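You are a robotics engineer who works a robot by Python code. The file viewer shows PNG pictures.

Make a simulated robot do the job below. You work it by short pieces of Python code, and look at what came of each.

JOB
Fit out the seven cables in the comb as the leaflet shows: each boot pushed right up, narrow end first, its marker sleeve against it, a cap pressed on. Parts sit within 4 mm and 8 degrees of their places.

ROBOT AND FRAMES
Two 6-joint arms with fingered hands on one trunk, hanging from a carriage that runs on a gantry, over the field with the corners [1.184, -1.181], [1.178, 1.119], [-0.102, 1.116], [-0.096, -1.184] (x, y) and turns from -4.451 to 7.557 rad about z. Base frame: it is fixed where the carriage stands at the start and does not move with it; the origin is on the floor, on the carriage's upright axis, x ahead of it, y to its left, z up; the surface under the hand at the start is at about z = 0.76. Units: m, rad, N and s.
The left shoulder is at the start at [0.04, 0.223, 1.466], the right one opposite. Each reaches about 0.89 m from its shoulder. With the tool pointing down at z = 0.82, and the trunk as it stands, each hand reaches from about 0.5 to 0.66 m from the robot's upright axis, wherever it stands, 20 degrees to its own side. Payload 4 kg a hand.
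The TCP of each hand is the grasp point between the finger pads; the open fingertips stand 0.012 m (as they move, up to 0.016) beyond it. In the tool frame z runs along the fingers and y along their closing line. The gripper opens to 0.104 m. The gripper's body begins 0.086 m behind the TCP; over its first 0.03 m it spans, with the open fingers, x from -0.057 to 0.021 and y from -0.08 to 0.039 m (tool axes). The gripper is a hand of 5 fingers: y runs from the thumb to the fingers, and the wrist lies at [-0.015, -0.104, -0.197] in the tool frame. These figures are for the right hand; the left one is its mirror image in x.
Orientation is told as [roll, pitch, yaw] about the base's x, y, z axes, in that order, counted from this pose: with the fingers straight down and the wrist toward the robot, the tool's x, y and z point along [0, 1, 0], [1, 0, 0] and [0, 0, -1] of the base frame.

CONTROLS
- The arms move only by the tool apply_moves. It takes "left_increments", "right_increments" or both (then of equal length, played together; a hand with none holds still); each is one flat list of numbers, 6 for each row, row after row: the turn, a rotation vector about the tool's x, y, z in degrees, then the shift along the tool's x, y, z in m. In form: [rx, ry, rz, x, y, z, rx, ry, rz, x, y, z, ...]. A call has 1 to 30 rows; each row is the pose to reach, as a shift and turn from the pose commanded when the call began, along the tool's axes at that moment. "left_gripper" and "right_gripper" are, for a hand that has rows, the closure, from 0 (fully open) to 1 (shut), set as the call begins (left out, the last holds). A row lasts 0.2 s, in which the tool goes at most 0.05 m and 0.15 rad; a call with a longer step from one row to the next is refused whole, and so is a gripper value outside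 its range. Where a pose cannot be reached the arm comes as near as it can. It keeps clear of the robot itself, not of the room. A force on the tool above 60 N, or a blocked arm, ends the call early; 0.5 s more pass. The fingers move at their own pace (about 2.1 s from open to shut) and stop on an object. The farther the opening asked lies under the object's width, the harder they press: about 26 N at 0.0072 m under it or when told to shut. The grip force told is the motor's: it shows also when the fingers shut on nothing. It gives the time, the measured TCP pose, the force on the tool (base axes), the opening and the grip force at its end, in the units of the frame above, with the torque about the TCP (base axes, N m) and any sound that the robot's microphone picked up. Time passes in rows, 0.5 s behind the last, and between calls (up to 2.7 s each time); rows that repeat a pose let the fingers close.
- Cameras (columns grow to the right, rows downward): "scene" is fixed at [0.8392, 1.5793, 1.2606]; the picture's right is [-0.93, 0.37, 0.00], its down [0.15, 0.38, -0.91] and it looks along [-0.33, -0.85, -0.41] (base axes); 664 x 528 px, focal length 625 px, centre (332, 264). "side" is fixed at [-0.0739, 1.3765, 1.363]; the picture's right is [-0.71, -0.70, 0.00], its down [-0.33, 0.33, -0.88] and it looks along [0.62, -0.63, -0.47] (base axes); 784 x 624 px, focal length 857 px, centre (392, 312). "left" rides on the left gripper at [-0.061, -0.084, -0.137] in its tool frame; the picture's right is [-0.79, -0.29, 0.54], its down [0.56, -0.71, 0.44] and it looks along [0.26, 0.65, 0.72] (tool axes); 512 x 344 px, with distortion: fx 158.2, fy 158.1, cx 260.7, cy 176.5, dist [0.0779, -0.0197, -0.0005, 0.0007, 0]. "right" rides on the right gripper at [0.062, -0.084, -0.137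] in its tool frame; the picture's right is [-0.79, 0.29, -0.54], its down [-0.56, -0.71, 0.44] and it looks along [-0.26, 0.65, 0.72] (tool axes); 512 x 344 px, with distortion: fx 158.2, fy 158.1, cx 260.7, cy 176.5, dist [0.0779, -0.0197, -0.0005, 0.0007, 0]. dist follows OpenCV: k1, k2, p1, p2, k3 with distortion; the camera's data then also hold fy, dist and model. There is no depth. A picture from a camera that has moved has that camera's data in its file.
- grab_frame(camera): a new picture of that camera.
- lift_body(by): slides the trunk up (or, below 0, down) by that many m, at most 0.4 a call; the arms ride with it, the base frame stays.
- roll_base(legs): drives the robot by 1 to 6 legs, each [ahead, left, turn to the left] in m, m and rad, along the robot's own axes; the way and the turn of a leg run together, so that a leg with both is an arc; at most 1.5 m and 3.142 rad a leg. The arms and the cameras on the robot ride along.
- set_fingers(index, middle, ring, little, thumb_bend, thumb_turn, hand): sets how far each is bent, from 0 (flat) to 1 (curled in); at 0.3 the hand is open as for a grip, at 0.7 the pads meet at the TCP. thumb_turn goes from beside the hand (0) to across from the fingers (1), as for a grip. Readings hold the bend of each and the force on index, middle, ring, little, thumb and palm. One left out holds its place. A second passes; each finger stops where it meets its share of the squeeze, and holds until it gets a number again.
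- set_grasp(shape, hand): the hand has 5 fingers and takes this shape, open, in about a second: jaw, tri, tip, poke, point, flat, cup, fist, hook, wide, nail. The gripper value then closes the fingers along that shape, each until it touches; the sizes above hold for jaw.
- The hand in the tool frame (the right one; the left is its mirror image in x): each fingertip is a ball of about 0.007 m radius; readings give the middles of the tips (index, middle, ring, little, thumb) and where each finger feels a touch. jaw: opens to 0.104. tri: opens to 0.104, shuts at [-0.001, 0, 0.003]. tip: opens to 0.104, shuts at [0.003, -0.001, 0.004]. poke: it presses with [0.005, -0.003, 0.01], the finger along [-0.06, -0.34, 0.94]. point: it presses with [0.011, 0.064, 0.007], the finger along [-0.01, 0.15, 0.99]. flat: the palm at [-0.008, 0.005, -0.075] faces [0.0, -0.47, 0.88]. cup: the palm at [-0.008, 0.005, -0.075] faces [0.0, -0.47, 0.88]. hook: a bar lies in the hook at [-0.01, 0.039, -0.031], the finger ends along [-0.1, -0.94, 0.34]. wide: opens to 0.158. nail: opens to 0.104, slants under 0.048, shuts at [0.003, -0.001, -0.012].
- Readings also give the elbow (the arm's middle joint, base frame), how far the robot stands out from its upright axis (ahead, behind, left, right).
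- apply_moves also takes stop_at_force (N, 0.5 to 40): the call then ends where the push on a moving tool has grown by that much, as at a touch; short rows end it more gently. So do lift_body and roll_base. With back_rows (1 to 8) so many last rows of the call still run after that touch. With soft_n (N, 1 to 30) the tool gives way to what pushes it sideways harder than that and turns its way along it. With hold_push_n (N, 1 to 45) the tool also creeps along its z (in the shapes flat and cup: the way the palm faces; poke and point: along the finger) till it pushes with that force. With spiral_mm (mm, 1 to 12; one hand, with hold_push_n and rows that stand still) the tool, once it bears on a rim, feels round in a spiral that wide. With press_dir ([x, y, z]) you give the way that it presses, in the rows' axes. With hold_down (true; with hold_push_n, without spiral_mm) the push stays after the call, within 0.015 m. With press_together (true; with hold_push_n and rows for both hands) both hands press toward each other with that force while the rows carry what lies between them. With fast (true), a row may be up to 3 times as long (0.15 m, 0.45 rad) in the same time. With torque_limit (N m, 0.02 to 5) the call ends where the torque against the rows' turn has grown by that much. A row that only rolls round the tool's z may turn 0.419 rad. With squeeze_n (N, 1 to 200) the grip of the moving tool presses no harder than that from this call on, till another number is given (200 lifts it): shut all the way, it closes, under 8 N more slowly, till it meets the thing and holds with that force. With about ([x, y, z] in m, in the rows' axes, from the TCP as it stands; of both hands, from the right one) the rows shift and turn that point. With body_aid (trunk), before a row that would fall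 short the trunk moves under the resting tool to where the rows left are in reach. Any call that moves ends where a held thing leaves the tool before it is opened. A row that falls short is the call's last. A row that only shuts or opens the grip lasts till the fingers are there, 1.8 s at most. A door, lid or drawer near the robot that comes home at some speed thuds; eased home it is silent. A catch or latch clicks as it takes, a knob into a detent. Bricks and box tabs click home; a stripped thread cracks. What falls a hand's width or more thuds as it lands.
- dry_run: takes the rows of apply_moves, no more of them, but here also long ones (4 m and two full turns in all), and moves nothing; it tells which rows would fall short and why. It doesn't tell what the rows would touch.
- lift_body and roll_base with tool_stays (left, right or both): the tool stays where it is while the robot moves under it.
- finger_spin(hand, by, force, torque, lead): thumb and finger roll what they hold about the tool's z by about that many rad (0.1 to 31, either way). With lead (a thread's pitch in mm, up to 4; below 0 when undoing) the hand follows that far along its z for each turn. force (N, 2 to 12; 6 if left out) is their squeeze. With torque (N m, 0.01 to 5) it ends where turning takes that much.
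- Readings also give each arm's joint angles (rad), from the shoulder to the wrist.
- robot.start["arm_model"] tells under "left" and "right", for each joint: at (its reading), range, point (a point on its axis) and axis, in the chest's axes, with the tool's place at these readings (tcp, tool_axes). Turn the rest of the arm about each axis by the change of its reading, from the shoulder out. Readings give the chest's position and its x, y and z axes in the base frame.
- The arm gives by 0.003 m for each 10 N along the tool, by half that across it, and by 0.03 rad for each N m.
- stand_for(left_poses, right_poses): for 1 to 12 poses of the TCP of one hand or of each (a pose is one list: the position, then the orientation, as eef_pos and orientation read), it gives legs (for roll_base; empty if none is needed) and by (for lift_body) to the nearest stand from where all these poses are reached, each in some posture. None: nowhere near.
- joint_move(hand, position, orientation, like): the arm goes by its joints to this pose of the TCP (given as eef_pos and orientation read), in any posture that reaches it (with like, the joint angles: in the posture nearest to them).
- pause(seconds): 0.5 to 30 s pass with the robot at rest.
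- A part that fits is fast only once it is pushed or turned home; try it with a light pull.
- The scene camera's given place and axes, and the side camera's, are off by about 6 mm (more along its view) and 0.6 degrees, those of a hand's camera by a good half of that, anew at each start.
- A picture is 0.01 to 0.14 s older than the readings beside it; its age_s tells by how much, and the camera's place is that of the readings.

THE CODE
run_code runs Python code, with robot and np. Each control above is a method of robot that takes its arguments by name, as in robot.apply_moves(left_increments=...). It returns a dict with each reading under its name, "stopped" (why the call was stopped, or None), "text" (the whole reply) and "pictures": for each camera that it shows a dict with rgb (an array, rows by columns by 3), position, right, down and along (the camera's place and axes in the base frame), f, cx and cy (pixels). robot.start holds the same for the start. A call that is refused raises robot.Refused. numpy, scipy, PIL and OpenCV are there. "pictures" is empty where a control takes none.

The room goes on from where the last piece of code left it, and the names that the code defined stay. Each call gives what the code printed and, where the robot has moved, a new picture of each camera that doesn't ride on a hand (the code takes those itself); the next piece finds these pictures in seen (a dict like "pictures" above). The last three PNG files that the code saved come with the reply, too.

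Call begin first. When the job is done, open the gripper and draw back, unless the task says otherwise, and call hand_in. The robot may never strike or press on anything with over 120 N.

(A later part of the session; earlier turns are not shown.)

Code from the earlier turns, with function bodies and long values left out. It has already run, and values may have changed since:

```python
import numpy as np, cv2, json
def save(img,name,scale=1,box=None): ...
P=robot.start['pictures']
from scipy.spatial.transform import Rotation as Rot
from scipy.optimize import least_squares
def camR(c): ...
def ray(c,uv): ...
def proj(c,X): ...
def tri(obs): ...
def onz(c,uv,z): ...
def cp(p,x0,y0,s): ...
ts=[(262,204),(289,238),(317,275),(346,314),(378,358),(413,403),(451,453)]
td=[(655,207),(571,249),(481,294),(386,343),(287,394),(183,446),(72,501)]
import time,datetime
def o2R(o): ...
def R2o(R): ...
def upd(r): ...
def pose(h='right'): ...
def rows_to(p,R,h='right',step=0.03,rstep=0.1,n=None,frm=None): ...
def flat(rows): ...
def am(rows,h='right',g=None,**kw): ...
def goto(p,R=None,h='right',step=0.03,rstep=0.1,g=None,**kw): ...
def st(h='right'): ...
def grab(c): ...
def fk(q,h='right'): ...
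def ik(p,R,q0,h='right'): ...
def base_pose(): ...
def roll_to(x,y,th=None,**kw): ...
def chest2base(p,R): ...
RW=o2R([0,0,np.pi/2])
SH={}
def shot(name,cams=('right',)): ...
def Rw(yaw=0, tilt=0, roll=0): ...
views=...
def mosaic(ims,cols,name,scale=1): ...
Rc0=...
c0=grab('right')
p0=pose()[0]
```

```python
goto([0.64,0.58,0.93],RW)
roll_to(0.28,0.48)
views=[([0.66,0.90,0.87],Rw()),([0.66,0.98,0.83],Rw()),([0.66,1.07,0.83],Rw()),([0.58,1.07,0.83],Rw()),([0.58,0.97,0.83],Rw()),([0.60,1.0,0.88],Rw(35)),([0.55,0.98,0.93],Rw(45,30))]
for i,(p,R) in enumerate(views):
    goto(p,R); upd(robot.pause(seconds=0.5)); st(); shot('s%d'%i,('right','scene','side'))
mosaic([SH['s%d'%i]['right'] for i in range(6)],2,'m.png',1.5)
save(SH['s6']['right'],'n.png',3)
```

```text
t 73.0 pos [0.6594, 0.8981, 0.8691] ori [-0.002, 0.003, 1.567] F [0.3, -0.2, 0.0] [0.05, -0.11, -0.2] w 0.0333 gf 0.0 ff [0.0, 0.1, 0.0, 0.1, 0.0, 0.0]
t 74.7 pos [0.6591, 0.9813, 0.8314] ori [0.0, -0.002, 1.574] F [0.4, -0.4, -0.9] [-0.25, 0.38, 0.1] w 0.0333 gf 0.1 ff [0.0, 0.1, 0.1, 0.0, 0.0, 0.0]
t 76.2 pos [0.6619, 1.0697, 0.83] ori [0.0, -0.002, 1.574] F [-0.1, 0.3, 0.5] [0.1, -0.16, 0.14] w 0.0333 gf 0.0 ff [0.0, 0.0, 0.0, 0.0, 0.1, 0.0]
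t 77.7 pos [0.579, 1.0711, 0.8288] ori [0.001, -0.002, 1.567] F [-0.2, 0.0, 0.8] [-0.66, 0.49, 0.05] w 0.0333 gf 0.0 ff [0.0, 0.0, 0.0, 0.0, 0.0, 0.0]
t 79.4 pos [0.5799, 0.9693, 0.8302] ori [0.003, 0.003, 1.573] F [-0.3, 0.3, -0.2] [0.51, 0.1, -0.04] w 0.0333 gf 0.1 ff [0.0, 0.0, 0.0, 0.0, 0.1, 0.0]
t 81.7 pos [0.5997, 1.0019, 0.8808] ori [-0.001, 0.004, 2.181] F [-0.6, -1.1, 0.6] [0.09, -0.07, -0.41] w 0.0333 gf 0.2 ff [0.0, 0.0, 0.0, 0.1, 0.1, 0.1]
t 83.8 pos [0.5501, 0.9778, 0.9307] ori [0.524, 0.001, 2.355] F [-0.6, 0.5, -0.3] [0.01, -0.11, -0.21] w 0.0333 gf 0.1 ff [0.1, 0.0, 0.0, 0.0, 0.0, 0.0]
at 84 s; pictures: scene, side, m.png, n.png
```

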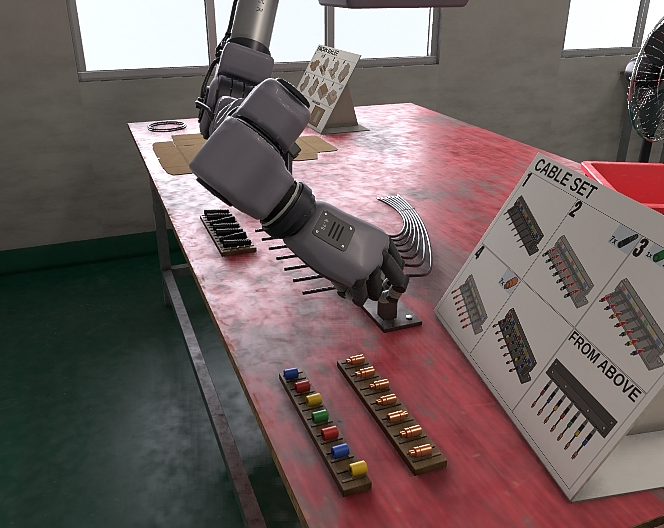

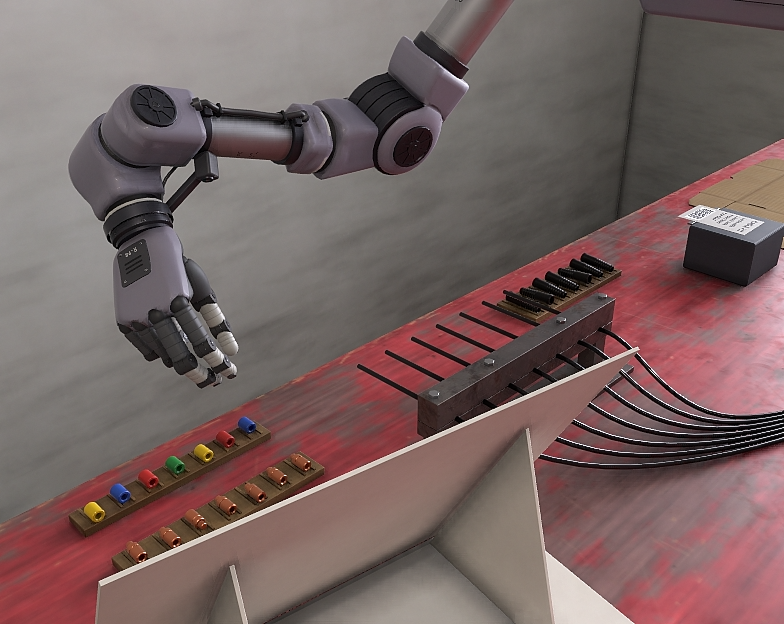

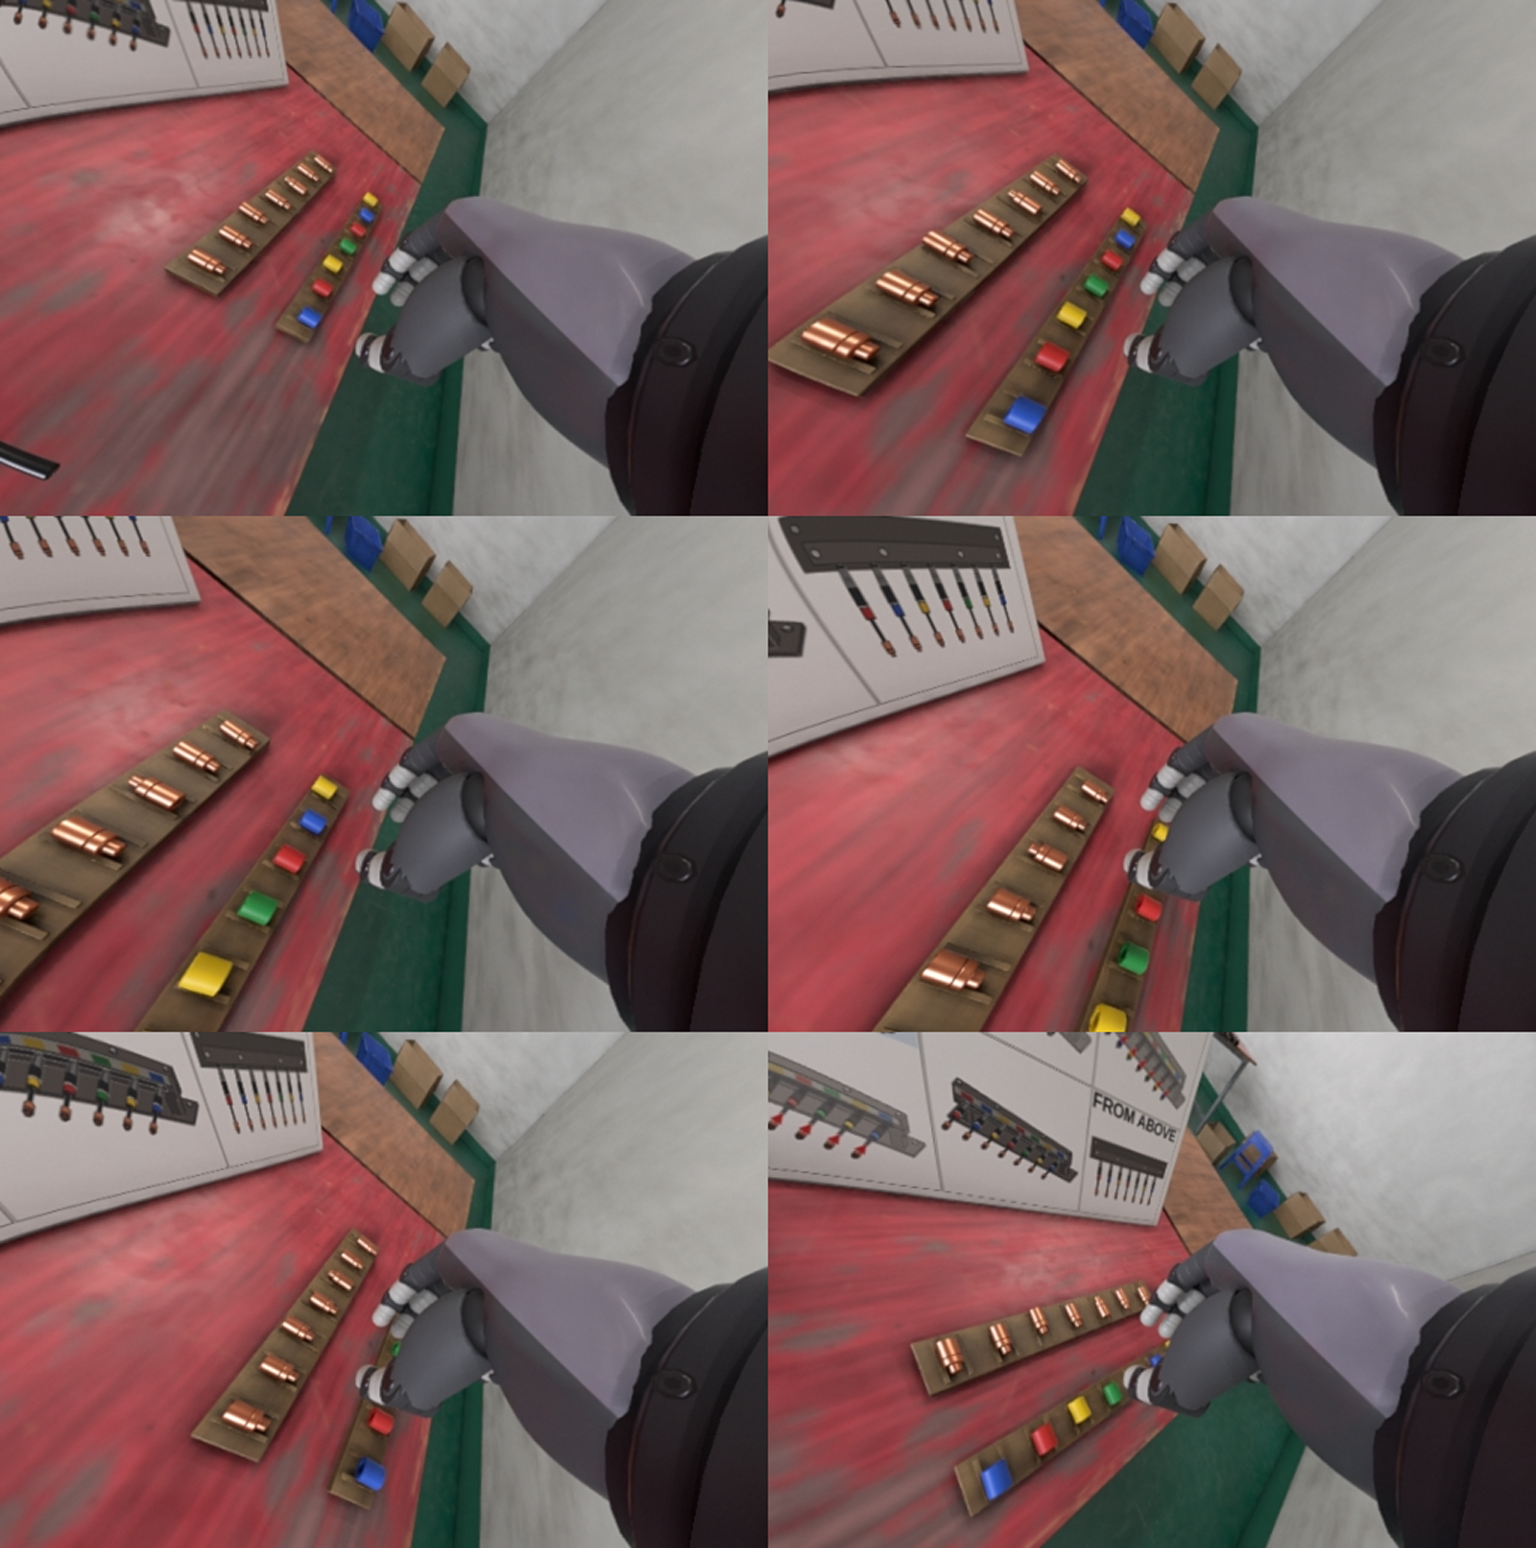

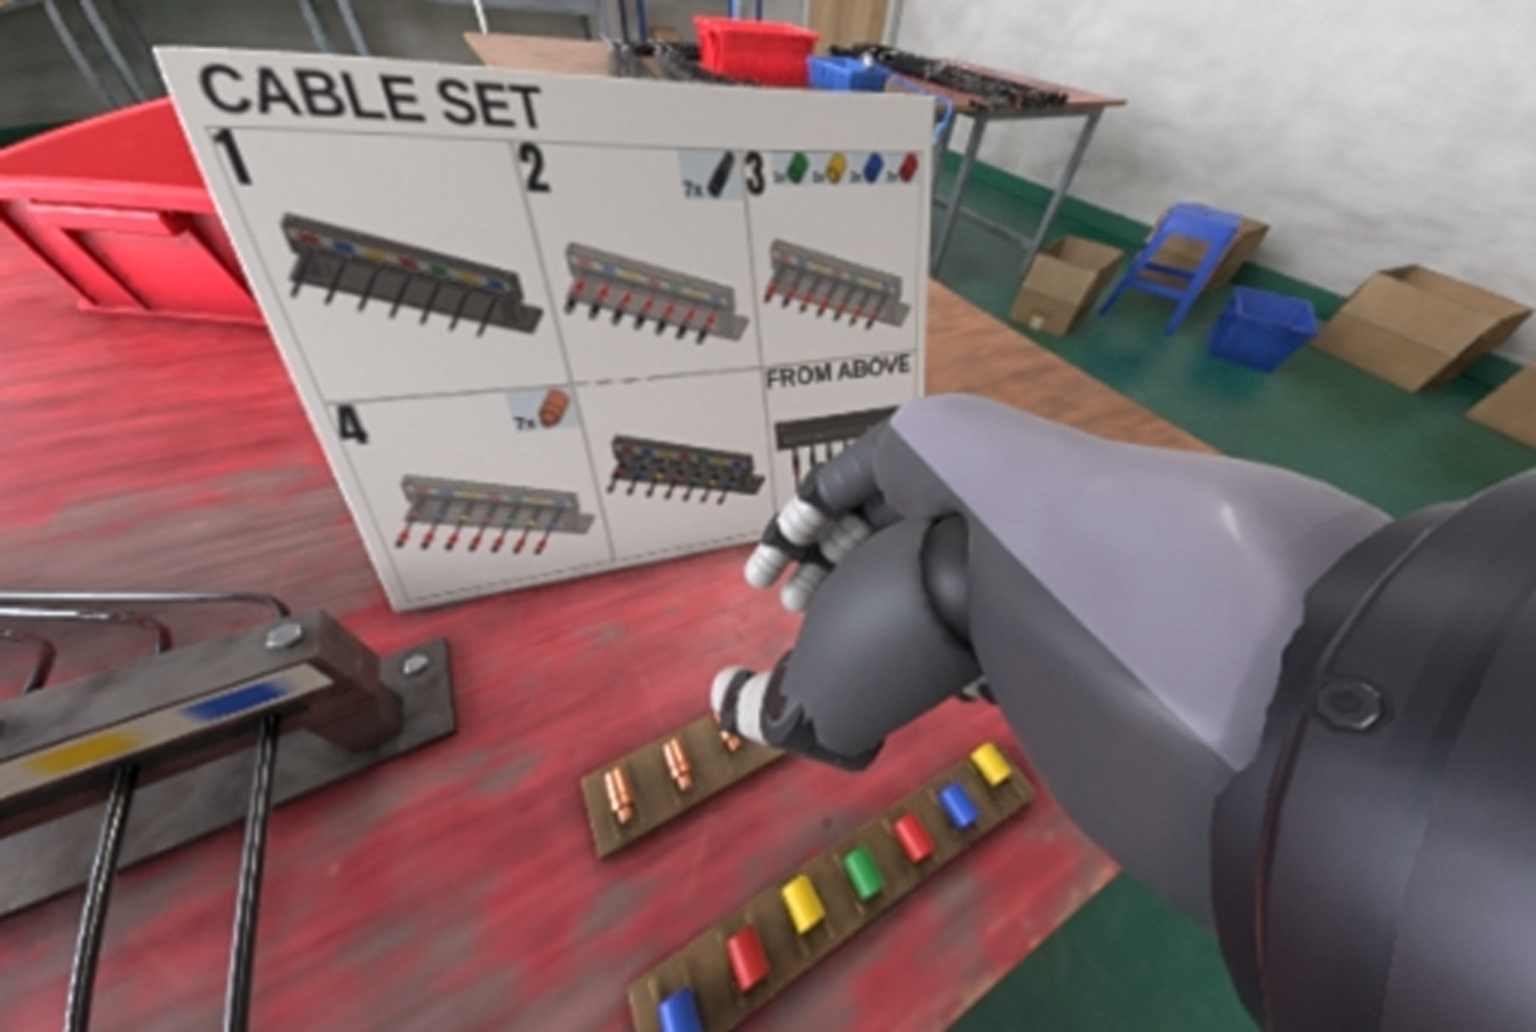

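```python
goto([0.62,0.95,0.93],RW)
roll_to(0.25,0.12)
import pickle
pickle.dump(SH,open('sh.pkl','wb'))
save(SH['c1']['right'],'a.png',5,(0,20,300,320))
save(SH['b3']['right'],'b.png',6,(0,140,240,340))
save(SH['s2']['right'],'c.png',6,(0,120,260,340))
```

```text
at 89 s; pictures: scene, side, a.png, b.png, c.png
```

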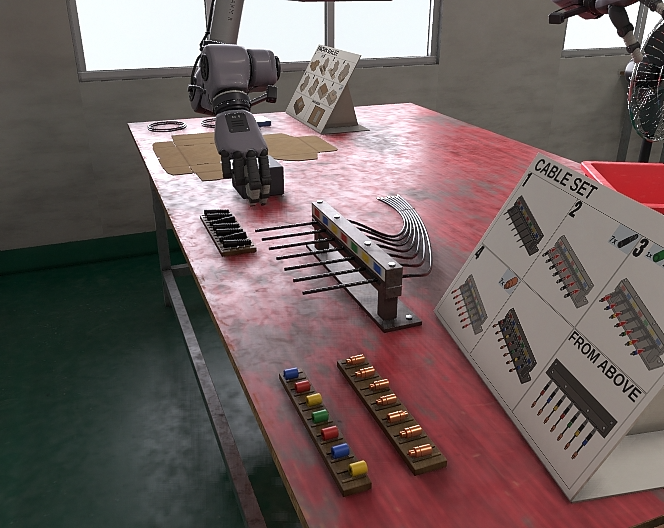

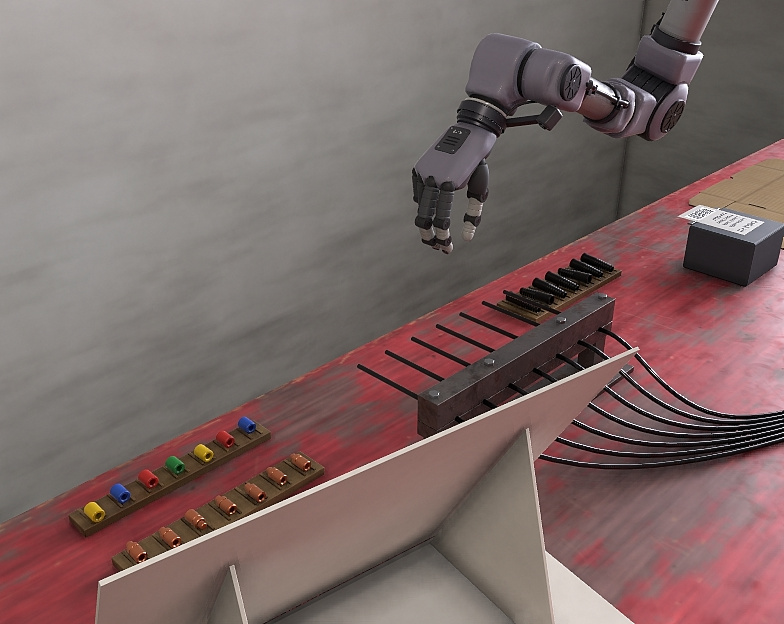

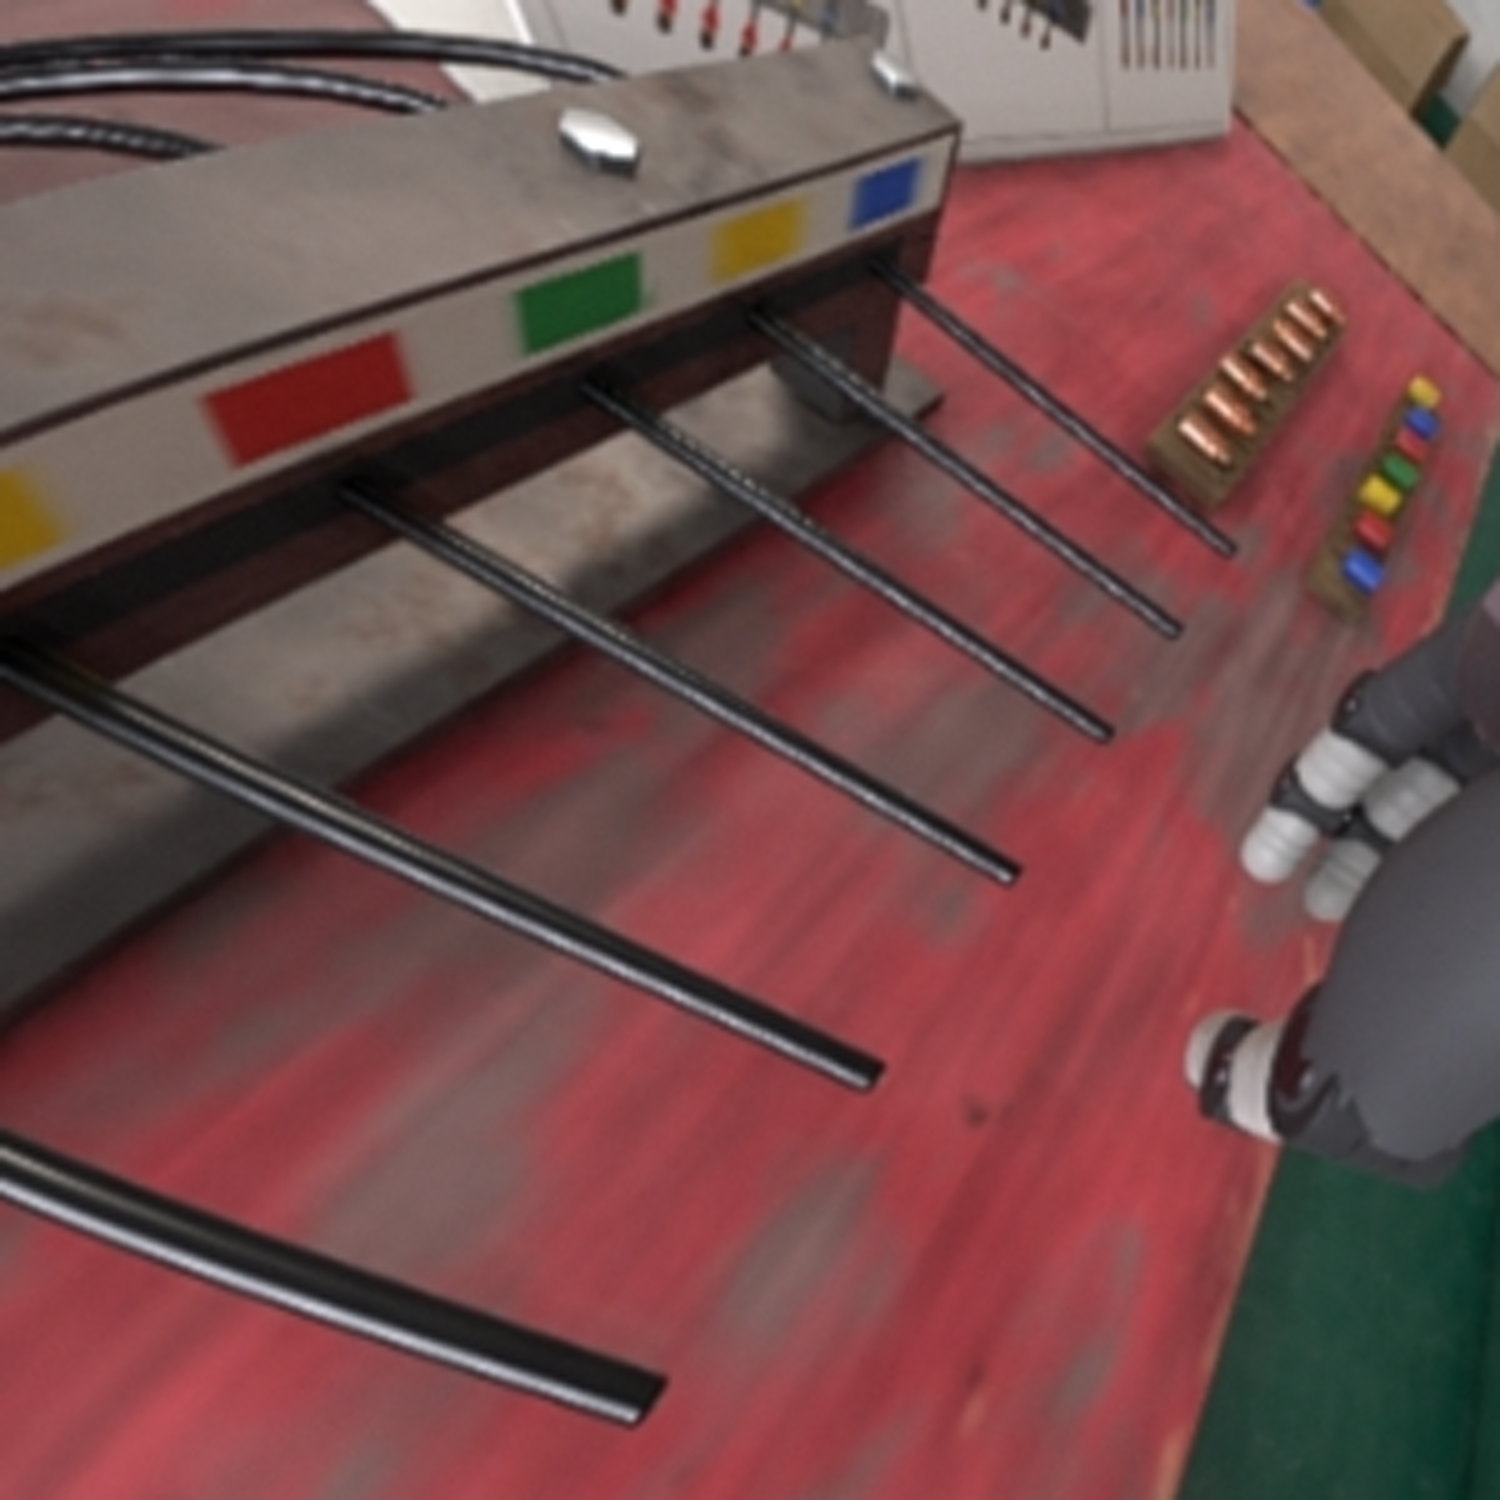

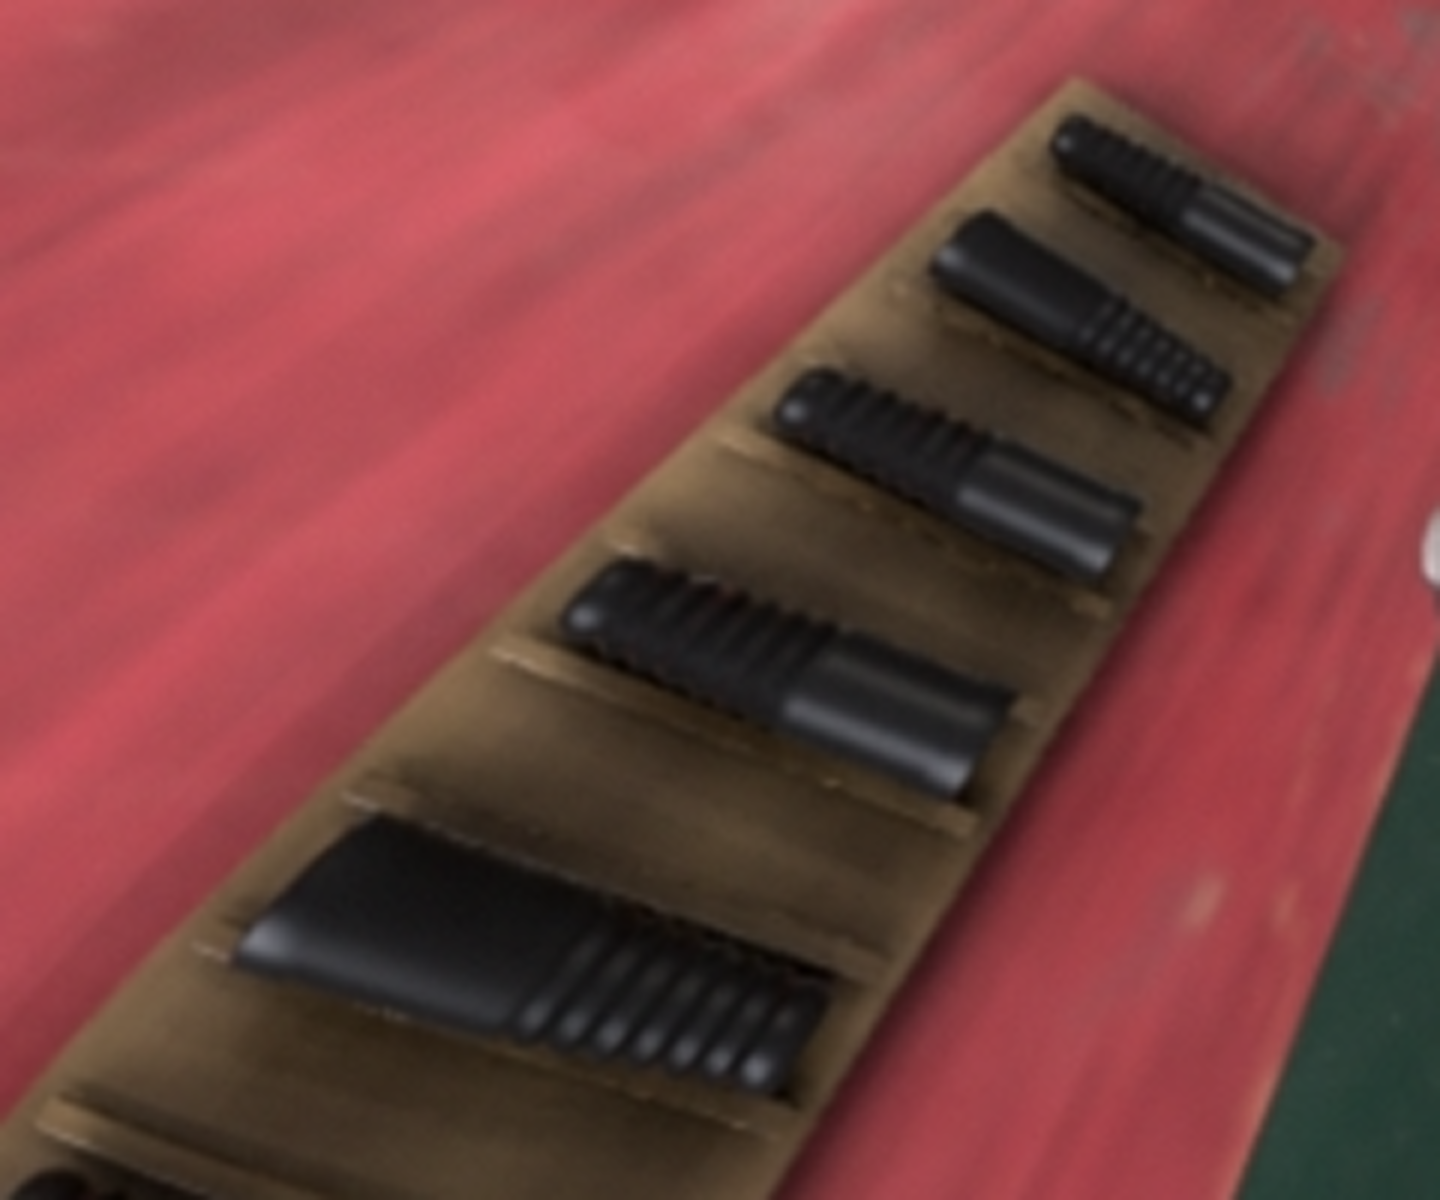

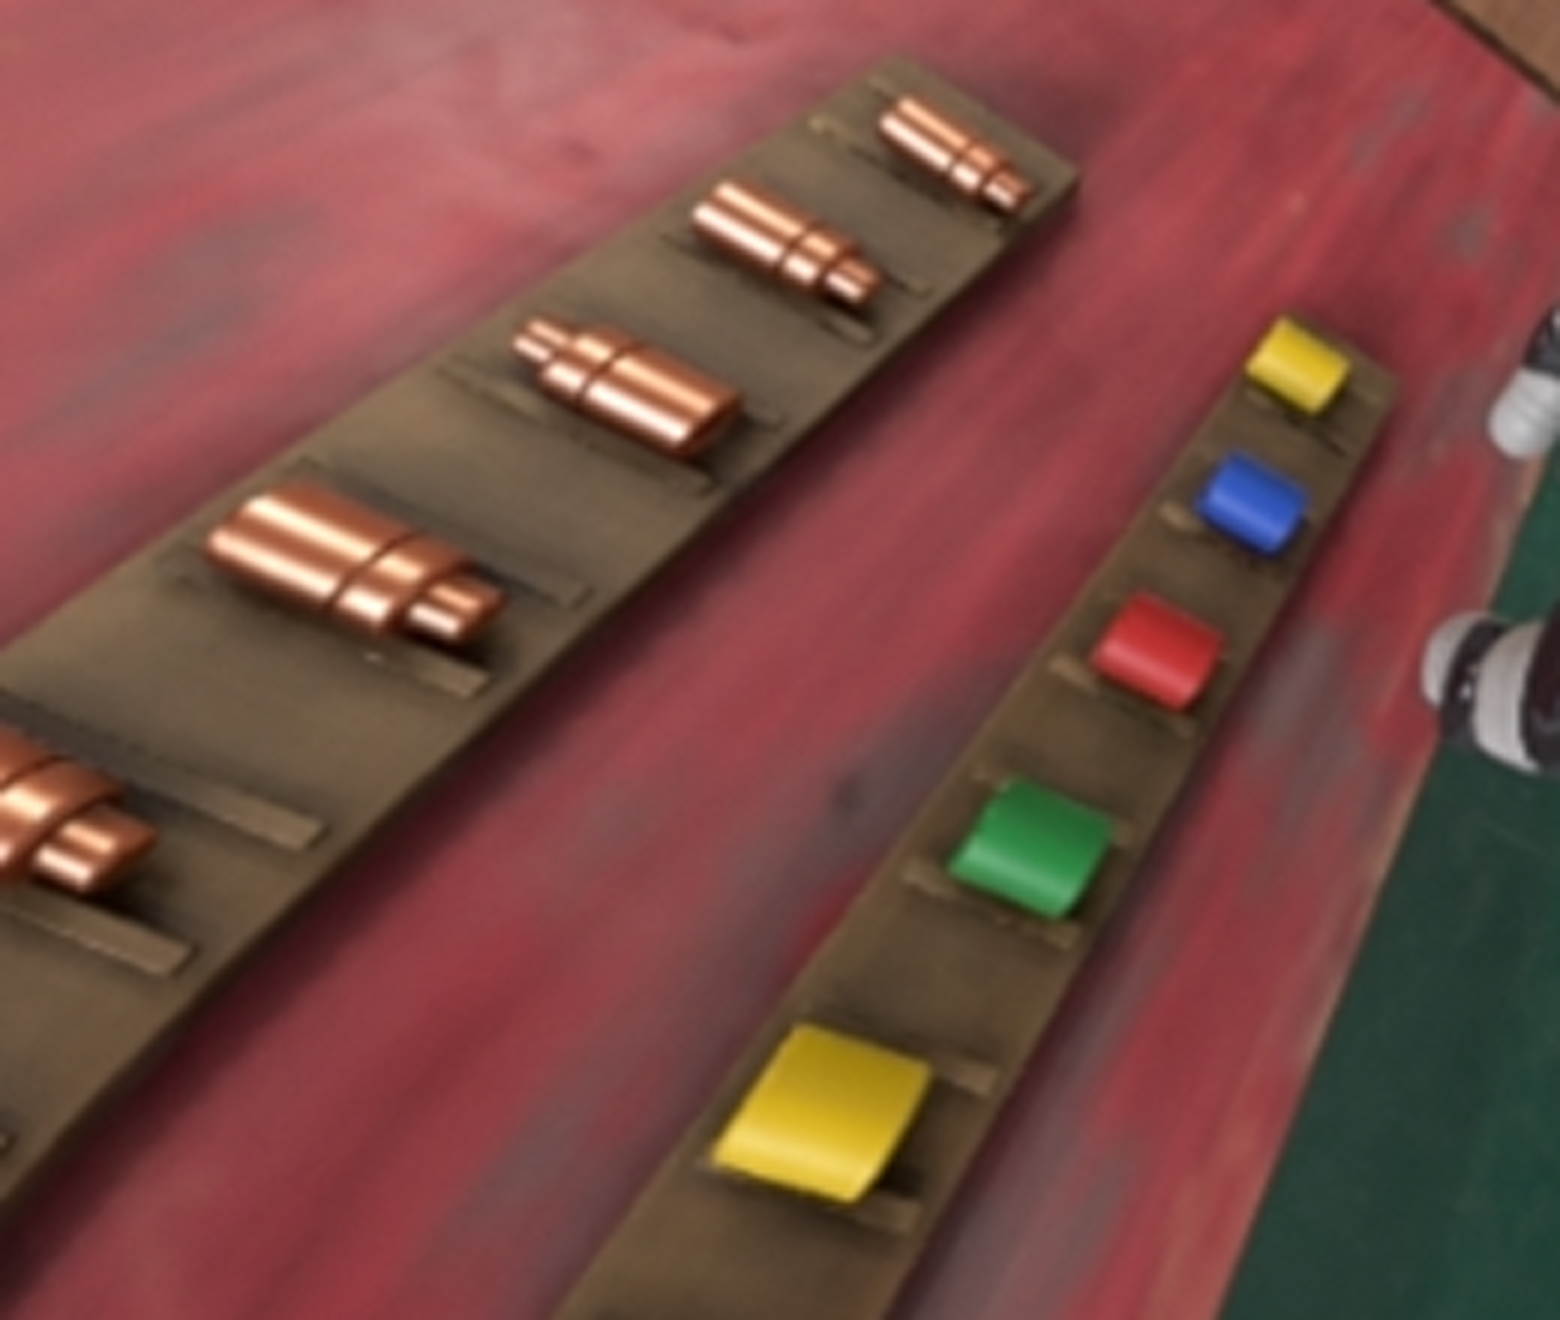

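```python
from scipy.ndimage import map_coordinates, gaussian_filter, label as cclabel, gaussian_filter1d
def colscore(rgb,col):
    f=rgb.astype(float); R_,G_,B_=f[...,0],f[...,1],f[...,2]; m=f.max(2)+8
    if col=='b': return (B_-np.maximum(R_,G_))/m
    if col=='g': return (G_-np.maximum(R_,B_))/m
    if col=='y': return (np.minimum(R_,G_)-B_)/m
    if col=='r': return (R_-np.maximum(G_,B_))/m
TH={'b':0.2,'g':0.15,'y':0.45,'r':0.55}
def blob(c,X,col,rad=9):
    q=(np.array(X)-c['position'])@camR(c)
    if q[2]<0.03 or np.hypot(q[0],q[1])/q[2]>1.7: return None
    u=proj(c,X)[0]; H,W=c['rgb'].shape[:2]
    if not(4<u[0]<W-4 and 4<u[1]<H-4): return None
    lab,n=cclabel(colscore(c['rgb'],col)>TH[col]); best=None
    for k in range(1,n+1):
        ys,xs=np.nonzero(lab==k)
        if len(xs)<8 or xs.min()==0 or ys.min()==0 or xs.max()==W-1 or ys.max()==H-1: continue
        m=np.array([xs.mean()+.5,ys.mean()+.5]); d=np.linalg.norm(m-u)
        if d<rad and (best is None or d<best[0]): best=(d,m)
    return None if best is None else best[1]
LCOL='rbyrgyb'; SCOL='brygrby'
lab0=np.array([[0.4465,0.5008+0.0463*i,0.8465] for i in range(7)])
slv0=np.array([[0.6315,0.9054,0.7768],[0.6265,0.9395,0.7769],[0.6222,0.9718,0.777],[0.6265,1.0058,0.7769],[0.6265,1.0393,0.7773],[0.6266,1.0718,0.7768],[0.619,1.1052,0.777]])
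X0=np.r_[lab0,slv0]; COL=LCOL+SCOL
keys=list(SH.keys())
obs=[]
for k in keys+['scene','side']:
    c=SH[k]['right'] if k in SH else P[k]
    for j in range(14):
        if COL[j]=='r' or (k=='side' and j<7): continue
        m=blob(c,X0[j],COL[j],12)
        if m is not None: obs.append((k,j,m))
print(len(obs))
for j in range(14):
    o=[(SH[k]['right'],m) for k,jj,m in obs if jj==j and k in SH]
    if len(o)>2: print(j,*tri(o))
```

```text
126
1 [0.4413 0.5521 0.8488] [1.1, 1.3, 1.3, 3.4, 3.5, 0.5, 1.7, 0.6]
2 [0.4408 0.5984 0.8478] [1.0, 1.2, 0.3, 1.3, 3.2, 3.5, 0.9, 1.6, 0.3]
4 [0.4411 0.6901 0.8482] [1.4, 1.9, 0.3, 0.7, 1.8, 3.0, 1.7, 3.5, 1.1, 1.2, 0.5]
5 [0.4417 0.7343 0.8502] [2.1, 1.1, 1.2, 3.8, 1.7, 2.5, 0.7, 2.4]
6 [0.442  0.7799 0.8499] [1.3, 2.2, 0.8, 0.7, 0.6, 1.6, 3.9, 2.1, 3.3, 1.0, 1.1, 1.6, 2.4]
7 [0.6252 0.9044 0.7749] [2.1, 1.8, 0.7, 2.4, 1.1, 0.6, 3.0, 0.8, 0.9, 1.2, 0.9, 1.4, 0.4, 2.6]
9 [0.6156 0.9688 0.7798] [4.1, 1.6, 1.2, 3.3, 4.1, 1.5, 0.8, 1.0, 1.1, 3.1, 3.5, 2.8]
10 [0.6197 1.0041 0.775 ] [2.2, 1.1, 0.3, 0.6, 2.7, 3.0, 1.0, 0.8, 0.4, 0.7, 1.4, 0.7, 5.7, 3.7, 2.8]
12 [0.6197 1.0688 0.7766] [3.4, 1.1, 0.3, 0.5, 2.7, 2.3, 1.2, 0.4, 0.3, 0.6, 1.7, 3.1, 2.5]
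13 [0.6124 1.1041 0.7735] [1.2, 2.8, 3.1, 0.8, 0.7, 2.0, 3.4, 3.0]
at 89 s; pictures: none, as the robot has not moved
```

```python
def unit(v): v=np.asarray(v,float); return v/np.linalg.norm(v,axis=-1,keepdims=True)
def feat(c,kind):
    key='f_'+kind
    if key not in c:
        f=c['rgb'].astype(float); R_,G_,B_=f[...,0],f[...,1],f[...,2]
        if kind=='cable': v=-(R_-(G_+B_)/2)
        elif kind=='dark': v=-R_
        elif kind=='bootrack': v=-(R_-B_)
        elif kind=='b': v=B_-R_
        elif kind=='g': v=G_-R_
        elif kind=='y': v=(R_+G_)/2-B_
        elif kind=='r': v=R_-G_
        elif kind=='cap': v=R_
        c[key]=v
    return c[key]
# a shape: list of side segments (s0,r0,s1,r1) and rims (s,r,out); all values are functions of the shape vector
def shape_def(t,v):
    if t=='cable': return [(-0.07,v[0],-0.002,v[0])],[(0,v[0],1)]
    if t=='sleeve': return [(-v[1]/2+0.0015,v[0],v[1]/2-0.0015,v[0])],[(-v[1]/2,v[0]-0.0003,-1),(v[1]/2,v[0]-0.0003,1)]
    if t=='boot': return [(0.002,v[0],0.026,v[1]),(0.028,v[2],v[3]-0.004,v[2])],[(0,v[0]-0.0005,-1),(v[3],v[2]+0.0002,1)]
    if t=='cap': return [(0.001,v[0],v[1]-0.001,v[0])],[(0,v[0]-0.0002,-1),(v[3],v[2],1)]
def model_pts(t,v,ns,nr=5):
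    sides,rims=shape_def(t,v); out=[]
    for (s0,r0,s1,r1) in sides:
        for k in range(ns):
            w=(k+0.5)/ns
            for ph in (0,np.pi): out.append((s0+(s1-s0)*w,r0+(r1-r0)*w,ph,0,(r1-r0)/(s1-s0)))
    for (s,r_,o) in rims:
        for k in range(nr):
            for sg in (1,-1): out.append((s,r_,sg*np.pi*(0.25+0.5*(k+0.5)/nr),o,0))
    return np.array(out)
def pts3(campos,C,a,M):
    e1=unit(np.cross(a,C-campos)); e2=np.cross(a,e1)
    rad=np.cos(M[:,2:3])*e1+np.sin(M[:,2:3])*e2
    return C+M[:,0:1]*a+M[:,1:2]*rad,rad
def contour(c,C,a,M):
    X,rad=pts3(c['position'],C,a,M); u=proj(c,X)
    isrim=M[:,3]!=0
    tan=np.where(isrim[:,None],np.cross(a,rad),a+M[:,4:5]*rad)
    t=unit(proj(c,X+1e-4*tan)-u); n=np.stack([t[:,1],-t[:,0]],1)
    outv=np.where(isrim[:,None],M[:,3:4]*a,rad)
    o=proj(c,X+1e-4*outv)-u
    n*=np.sign((n*o).sum(1))[:,None]
    view=unit(X-c['position'])
    # a rim point is on the outline when one of its two faces looks toward the camera and the other away
    ok=~isrim|(((rad*view).sum(1))*((M[:,3:4]*a*view).sum(1))<0)
    q=(X-c['position'])@camR(c); H,W=c['rgb'].shape[:2]
    ok&=(q[:,2]>0.02)&(np.hypot(q[:,0],q[:,1])<1.6*q[:,2])&(u[:,0]>4)&(u[:,0]<W-4)&(u[:,1]>4)&(u[:,1]<H-4)
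    return u,n,ok
def edges(F,u,n,w,minc):
    ts=np.arange(-w-1.5,w+1.51,0.25)
    Pp=u[:,None,:]+ts[None,:,None]*n[:,None,:]
    v=map_coordinates(F,[Pp[...,1]-0.5,Pp[...,0]-0.5],order=1,mode='nearest')
    g=-gaussian_filter1d(v,2.0,axis=1,order=1,mode='nearest')*4
    gi=g[:,6:-6]; k=gi.argmax(1)+6; i=np.arange(len(u))
    den=g[i,k-2]-2*g[i,k]+g[i,k+2]
    off=np.clip(np.where(den<-1e-9,(g[i,k-2]-g[i,k+2])/np.minimum(den,-1e-9),0),-1,1)
    t=ts[k]+off*0.25
    ok=(g[i,k]>minc)&(k>6)&(k<len(ts)-7)
    return u+t[:,None]*n,ok,g[i,k]
handmask=np.zeros((344,512),np.uint8)
cv2.fillPoly(handmask,[np.array([(243,185),(256,158),(294,128),(340,125),(512,150),(512,344),(395,344),(395,312),(320,245),(290,262),(236,250),(232,222),(255,212)])],1)
Rhe0=Rot.from_matrix(np.array([SH[k]['R'].T@camR(SH[k]['right']) for k in keys])).mean().as_matrix()
phe0=np.mean([SH[k]['R'].T@(SH[k]['right']['position']-SH[k]['p']) for k in keys],0)
print(phe0)
def tool_meas(d):
    c=d['right']; R2=camR(c)@Rhe0.T; R=Rot.from_matrix(np.array([R2,d['R']])).mean().as_matrix()
    return (d['p']+c['position']-R@phe0)/2,R
def mkcam(c,p,R):
    o=dict(c); o['position']=np.array(p); o['right'],o['down'],o['along']=R[:,0],R[:,1],R[:,2]; return o
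def rv(v): return Rot.from_rotvec(v).as_matrix()
TM={k:tool_meas(SH[k]) for k in keys}
avg=lambda cs: dict(cs[0],rgb=np.median(np.array([c['rgb'] for c in cs]),0).astype(np.uint8))
FIX={'scene':avg([P['scene']]+[SH[k]['scene'] for k in ['b1','b2','b3']]),'side':avg([P['side']]+[SH[k]['side'] for k in ['b1','b2','b3']])}
nv=len(keys)
def cams_from(x):
    he=x[:6]; cs={}
    for i,k in enumerate(keys):
        d=x[18+6*i:24+6*i]; p,R=TM[k]; p=p+d[:3]; R=rv(d[3:])@R
        cs[k]=mkcam(SH[k]['right'],p+R@(phe0+he[:3]),R@rv(he[3:])@Rhe0)
    for i,k in enumerate(['scene','side']):
        d=x[6+6*i:12+6*i]; cs[k]=mkcam(FIX[k],FIX[k]['position']+d[:3],rv(d[3:])@camR(FIX[k]))
    return cs
nc=18+6*nv
sig=np.r_[[0.003]*3,[0.006]*3,([0.008]*3+[0.012]*3)*2,([0.0005]*3+[0.0015]*3)*nv]
def res1(x):
    cs=cams_from(x); X=x[nc:].reshape(-1,3)
    r_=[(proj(cs[k],X[j])[0]-m)/0.5 for k,j,m in obs]
    return np.r_[np.concatenate(r_),x[:nc]/sig,(X-X0).ravel()/0.02]
s1=least_squares(res1,np.r_[np.zeros(nc),X0.ravel()],loss='soft_l1',x_scale=1e-3)
print(s1.x[:18].reshape(-1,6)*1000); print(s1.x[nc:].reshape(-1,3)); print(np.median(np.abs(s1.fun[:2*len(obs)]))*0.5)
```

```text
[ 0.0616 -0.0845 -0.1363]
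[[-4.3967  2.4976 -1.7326  1.2083 -2.7692 -3.1781]
 [-2.5155  7.3776  2.6493  6.1957  2.4499  1.6818]
 [ 6.0507 -7.7664 -3.9506 -3.8324  0.2113  4.1087]]
[[0.4465 0.5008 0.8465]
 [0.4451 0.5547 0.8493]
 [0.4449 0.6007 0.8489]
 [0.4465 0.6397 0.8465]
 [0.4451 0.692  0.8494]
 [0.4448 0.7382 0.849 ]
 [0.4449 0.784  0.8494]
 [0.629  0.9076 0.7762]
 [0.6265 0.9395 0.7769]
 [0.6199 0.9736 0.7771]
 [0.6238 1.0072 0.7762]
 [0.6265 1.0393 0.7773]
 [0.6236 1.0732 0.7764]
 [0.6165 1.1063 0.7757]]
0.12582962000193731
at 89 s; pictures: none, as the robot has not moved
```

```python
CS=cams_from(s1.x)
print('tips'); tips0=[]
for a,b in zip(ts,td):
    X,e=tri([(CS['scene'],cp(a,190,180,4)),(CS['side'],cp(b,340,240,4))]); tips0.append(X); print(X,e)
boot0=[];cap0=[]
for a,b in zip([(107,127),(118,145),(130,160),(145,182),(157,207),(172,226),(187,251)],[(1030,90),(985,112),(940,142),(888,163),(838,190),(788,222),(735,252)]):
    boot0.append(tri([(CS['scene'],cp(a,190,180,4)),(CS['side'],cp(b,340,240,4))])[0])
for a,b in zip([(525,86),(585,162),(668,236),(712,325),(752,428),(862,517),(915,633)],[(1210,312),(1092,385),(985,467),(835,527),(670,590),(560,690),(390,765)]):
    cap0.append(tri([(CS['scene'],cp(a,270,345,6)),(CS['side'],cp(b,60,400,5))])[0])
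print(np.array(boot0),np.array(cap0))
c=CS['b3']
for nm,uv in [('b4 narrow',(592,598)),('b4 wide',(985,745)),('b5 narrow',(803,402)),('b5 wide',(1120,542)),('b3 wide',(305,885)),('b3 narrow',(805,1035))]:
    print(nm,onz(c,cp(uv,0,140,6),0.777))
c=CS['s2']
for nm,uv in [('c4 open',(240,520)),('c4 end',(482,620)),('c5 end',(528,335)),('c5 open',(715,428))]:
    print(nm,onz(c,cp(uv,0,120,6),0.775))
```

```text
tips
[0.5699 0.5109 0.8308] [0.8, 0.8]
[0.5695 0.5567 0.8311] [1.0, 1.0]
[0.5696 0.6027 0.8311] [1.0, 1.0]
[0.5699 0.6484 0.8309] [0.5, 0.5]
[0.57   0.694  0.8303] [0.6, 0.6]
[0.5698 0.7397 0.8305] [0.5, 0.5]
[0.5698 0.7857 0.8307] [0.7, 0.7]
[[0.5902 0.2373 0.7803]
 [0.5907 0.2689 0.7805]
 [0.5901 0.3006 0.7803]
 [0.5901 0.3363 0.7817]
 [0.591  0.3675 0.7797]
 [0.5901 0.4001 0.7796]
 [0.5901 0.4326 0.7785]] [[0.5305 0.9068 0.7766]
 [0.5298 0.9399 0.7759]
 [0.5244 0.9723 0.7758]
 [0.53   1.0058 0.7767]
 [0.5377 1.0401 0.7769]
 [0.5291 1.0711 0.7759]
 [0.5352 1.1044 0.7752]]
b4 narrow [0.5628 0.3314 0.777 ]
b4 wide [0.6173 0.3332 0.777 ]
b5 narrow [0.5638 0.364  0.777 ]
b5 wide [0.6173 0.3664 0.777 ]
b3 wide [0.5628 0.2977 0.777 ]
b3 narrow [0.6186 0.2993 0.777 ]
c4 open [0.5191 1.006  0.775 ]
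c4 end [0.5463 1.0066 0.775 ]
c5 end [0.5204 1.0404 0.775 ]
c5 open [0.5467 1.0406 0.775 ]
at 89 s; pictures: none, as the robot has not moved
```

```python
from scipy.sparse import lil_matrix
OBJ=[]
for i in range(7): OBJ.append(dict(t='cable',C=np.array(tips0[i]),sg=1,f='cable',minc=6))
sl=s1.x[nc:].reshape(-1,3)[7:].copy(); sl[1]=[0.6238,0.9406,0.7763]; sl[4]=[0.6238,1.0402,0.7763]
for i in range(7): OBJ.append(dict(t='sleeve',C=sl[i],sg=1,f=SCOL[i],minc=8))
for i in range(7):
    rev=i in (2,5); y=0.3325+0.0332*(i-3)
    OBJ.append(dict(t='boot',C=np.array([0.6175 if rev else 0.5632,y,0.777]),sg=-1 if rev else 1,f='bootrack',minc=4))
for i in range(7):
    rev=i==4; x=cap0[i][0]-0.0108 if not rev else 0.5467
    OBJ.append(dict(t='cap',C=np.array([x,0.9068+0.0332*i,0.7752]),sg=-1 if rev else 1,f='cap',minc=10))
SHP0={'cable':[0.0027],'sleeve':[0.0072,0.0165],'boot':[0.0055,0.0072,0.0075,0.0545],'cap':[0.006,0.021,0.0038,0.027]}
sidx={};o=nc+14*3+5*len(OBJ)
for t,v in SHP0.items(): sidx[t]=slice(o,o+len(v)); o+=len(v)
x0=np.r_[s1.x,np.zeros(5*len(OBJ)),np.concatenate([v for v in SHP0.values()])]
def objpose(x,j):
    d=x[nc+42+5*j:nc+47+5*j]; return OBJ[j]['C']+d[:3],unit([OBJ[j]['sg'],d[3],d[4]])
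NS={'cable':8,'sleeve':4,'boot':5,'cap':5}
def measure(x,w):
    cs=cams_from(x); ms=[]
    for k,c in cs.items():
        for j,ob in enumerate(OBJ):
            C,a=objpose(x,j); M=model_pts(ob['t'],x[sidx[ob['t']]],NS[ob['t']],2)
            dist=np.linalg.norm(C-c['position']); 
            if c['f']/dist<480: continue
            u,n,ok=contour(c,C,a,M)
            if not ok.any(): continue
            u=np.nan_to_num(np.clip(u,0,1000)); n=np.nan_to_num(n)
            if k in SH: ok&=handmask[np.clip(u[:,1].astype(int),0,343),np.clip(u[:,0].astype(int),0,511)]==0
            m,ok2,g=edges(feat(c,ob['f']),u,n,w,ob['minc']); ok&=ok2
            if ok.sum()>=4: ms.append((k,j,np.nonzero(ok)[0],m[ok],n[ok]))
    return cs,ms
def res2(x,ms):
    cs=cams_from(x); X=x[nc:nc+42].reshape(-1,3)
    Ms={t:model_pts(t,x[sidx[t]],NS[t],2) for t in SHP0}
    out=[]
    for k,j,idx,m,n in ms:
        C,a=objpose(x,j); c=cs[k]
        out.append(((proj(c,pts3(c['position'],C,a,Ms[OBJ[j]['t']][idx])[0])-m)*n).sum(1)/0.4)
    out+= [(proj(cs[k],X[j])[0]-m)/0.4 for k,j,m in obs]
    return np.r_[np.concatenate(out),(x-xp)/sg_all]
xp=x0.copy(); xp[:nc]=0
sg_all=np.r_[sig,[0.02]*42,[0.004,0.004,0.004,0.03,0.03]*len(OBJ),[0.001]*(len(x0)-nc-42-5*len(OBJ))]
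def spars(ms):
    nres=sum(len(m[2]) for m in ms)+2*len(obs)+len(x0); A=lil_matrix((nres,len(x0)),dtype=int); r0=0
    def camcols(k): return list(range(6))+list(range(18+6*keys.index(k),24+6*keys.index(k))) if k in keys else list(range(6,12) if k=='scene' else range(12,18))
    for k,j,idx,m,n in ms:
        s_=sidx[OBJ[j]['t']]
        for c_ in camcols(k)+list(range(nc+42+5*j,nc+47+5*j))+list(range(s_.start,s_.stop)): A[r0:r0+len(idx),c_]=1
        r0+=len(idx)
    for k,j,m in obs:
        for c_ in camcols(k)+list(range(nc+3*j,nc+3*j+3)): A[r0:r0+2,c_]=1
        r0+=2
    for i in range(len(x0)): A[r0+i,i]=1
    return A.tocsr()
from scipy.optimize._numdiff import approx_derivative, group_columns
def gn(x,ms,it=3):
    A=spars(ms); grp=group_columns(A); nd=A.shape[0]-len(x)
    for _ in range(it):
        r_=res2(x,ms); J=approx_derivative(lambda z:res2(z,ms),x,method='2-point',abs_step=1e-6,sparsity=(A,grp),f0=r_).toarray()
        w=np.ones(len(r_)); w[:nd]=1/(1+r_[:nd]**2)
        H=J.T@(J*w[:,None]); x=x-np.linalg.solve(H,J.T@(w*r_))
    return x,np.median(np.abs(r_[:nd]))*0.4,np.sqrt(np.diag(np.linalg.inv(H)))
t0=time.time(); x=x0.copy()
for w in [2.5,1.5,1.2]:
    cs,ms=measure(x,w); x,e,sd=gn(x,ms); print(len(ms),e,time.time()-t0)
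print(x[:18].reshape(-1,6)*1000,sd[:6]*1000)
for j in range(len(OBJ)): print(OBJ[j]['t'],*objpose(x,j))
print({t:x[s]*1000 for t,s in sidx.items()})
```

```text
198 0.15956316017461666 8.498734951019287
203 0.14482147260840458 15.449385643005371
202 0.13652102152409784 19.479644536972046
[[-3.7626  2.1451 -2.1484  1.2253 -4.026  -2.7491]
 [-3.4446  9.9632  4.6934  6.6408  0.6706  3.0606]
 [ 7.0004 -6.522  -4.2434 -2.6311 -0.2003  1.2004]] [0.4294 0.3864 0.4928 0.782  1.3946 0.6866]
cable [0.5693 0.509  0.8298] [ 1.      0.0016 -0.0024]
cable [0.5691 0.5549 0.8298] [ 1.      0.0014 -0.0035]
cable [0.569  0.6008 0.8297] [ 1.      0.0021 -0.0034]
cable [0.5691 0.6467 0.8297] [ 1.      0.0019 -0.0006]
cable [0.569  0.6926 0.8296] [ 1.      0.0021 -0.0006]
cable [0.5687 0.7385 0.8294] [ 1.      0.003  -0.0038]
cable [0.5686 0.7844 0.8294] [ 1.      0.0027 -0.0013]
sleeve [0.6286 0.9076 0.7766] [ 0.9998 -0.018  -0.002 ]
sleeve [0.6239 0.9414 0.7765] [ 0.9999  0.0036 -0.0109]
sleeve [0.6195 0.9734 0.7765] [ 0.9995  0.0214 -0.0226]
sleeve [0.6237 1.0074 0.7765] [ 0.9999  0.0036 -0.012 ]
sleeve [0.6236 1.0404 0.7766] [ 0.9999  0.0076 -0.0098]
sleeve [0.6235 1.0734 0.7765] [ 0.9999  0.0057 -0.0108]
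sleeve [0.6159 1.1063 0.7764] [ 1.     -0.0009 -0.0091]
boot [0.562  0.2324 0.7758] [0.9973 0.0461 0.0577]
boot [0.562  0.2653 0.7767] [0.9993 0.0153 0.0337]
boot [0.6185 0.2987 0.776 ] [-0.998  -0.0019  0.063 ]
boot [0.5619 0.3324 0.7762] [0.9986 0.0158 0.0512]
boot [0.562  0.365  0.7763] [0.9983 0.0183 0.0549]
boot [0.6183 0.3986 0.7762] [-0.9986  0.0002  0.0523]
boot [0.5617 0.4315 0.7755] [0.998  0.0137 0.0611]
cap [0.5213 0.9078 0.777 ] [ 0.9998 -0.003   0.0189]
cap [0.5211 0.9407 0.7769] [ 1.     -0.0007  0.0094]
cap [0.5155 0.9737 0.777 ] [ 0.9998 -0.0098  0.015 ]
cap [0.5211 1.0068 0.7768] [ 0.9998 -0.002   0.0175]
cap [0.5454 1.0406 0.7769] [-1.     -0.0054  0.004 ]
cap [0.5207 1.0727 0.7766] [0.9999 0.0068 0.0113]
cap [0.5258 1.1064 0.7769] [ 0.9999 -0.0129 -0.0012]
{'cable': array([2.8309]), 'sleeve': array([ 6.9285, 17.7969]), 'boot': array([ 5.3217,  6.8191,  7.4617, 55.5384]), 'cap': array([ 5.1263, 21.0357,  2.3555, 24.441 ])}
at 89 s; pictures: none, as the robot has not moved
```

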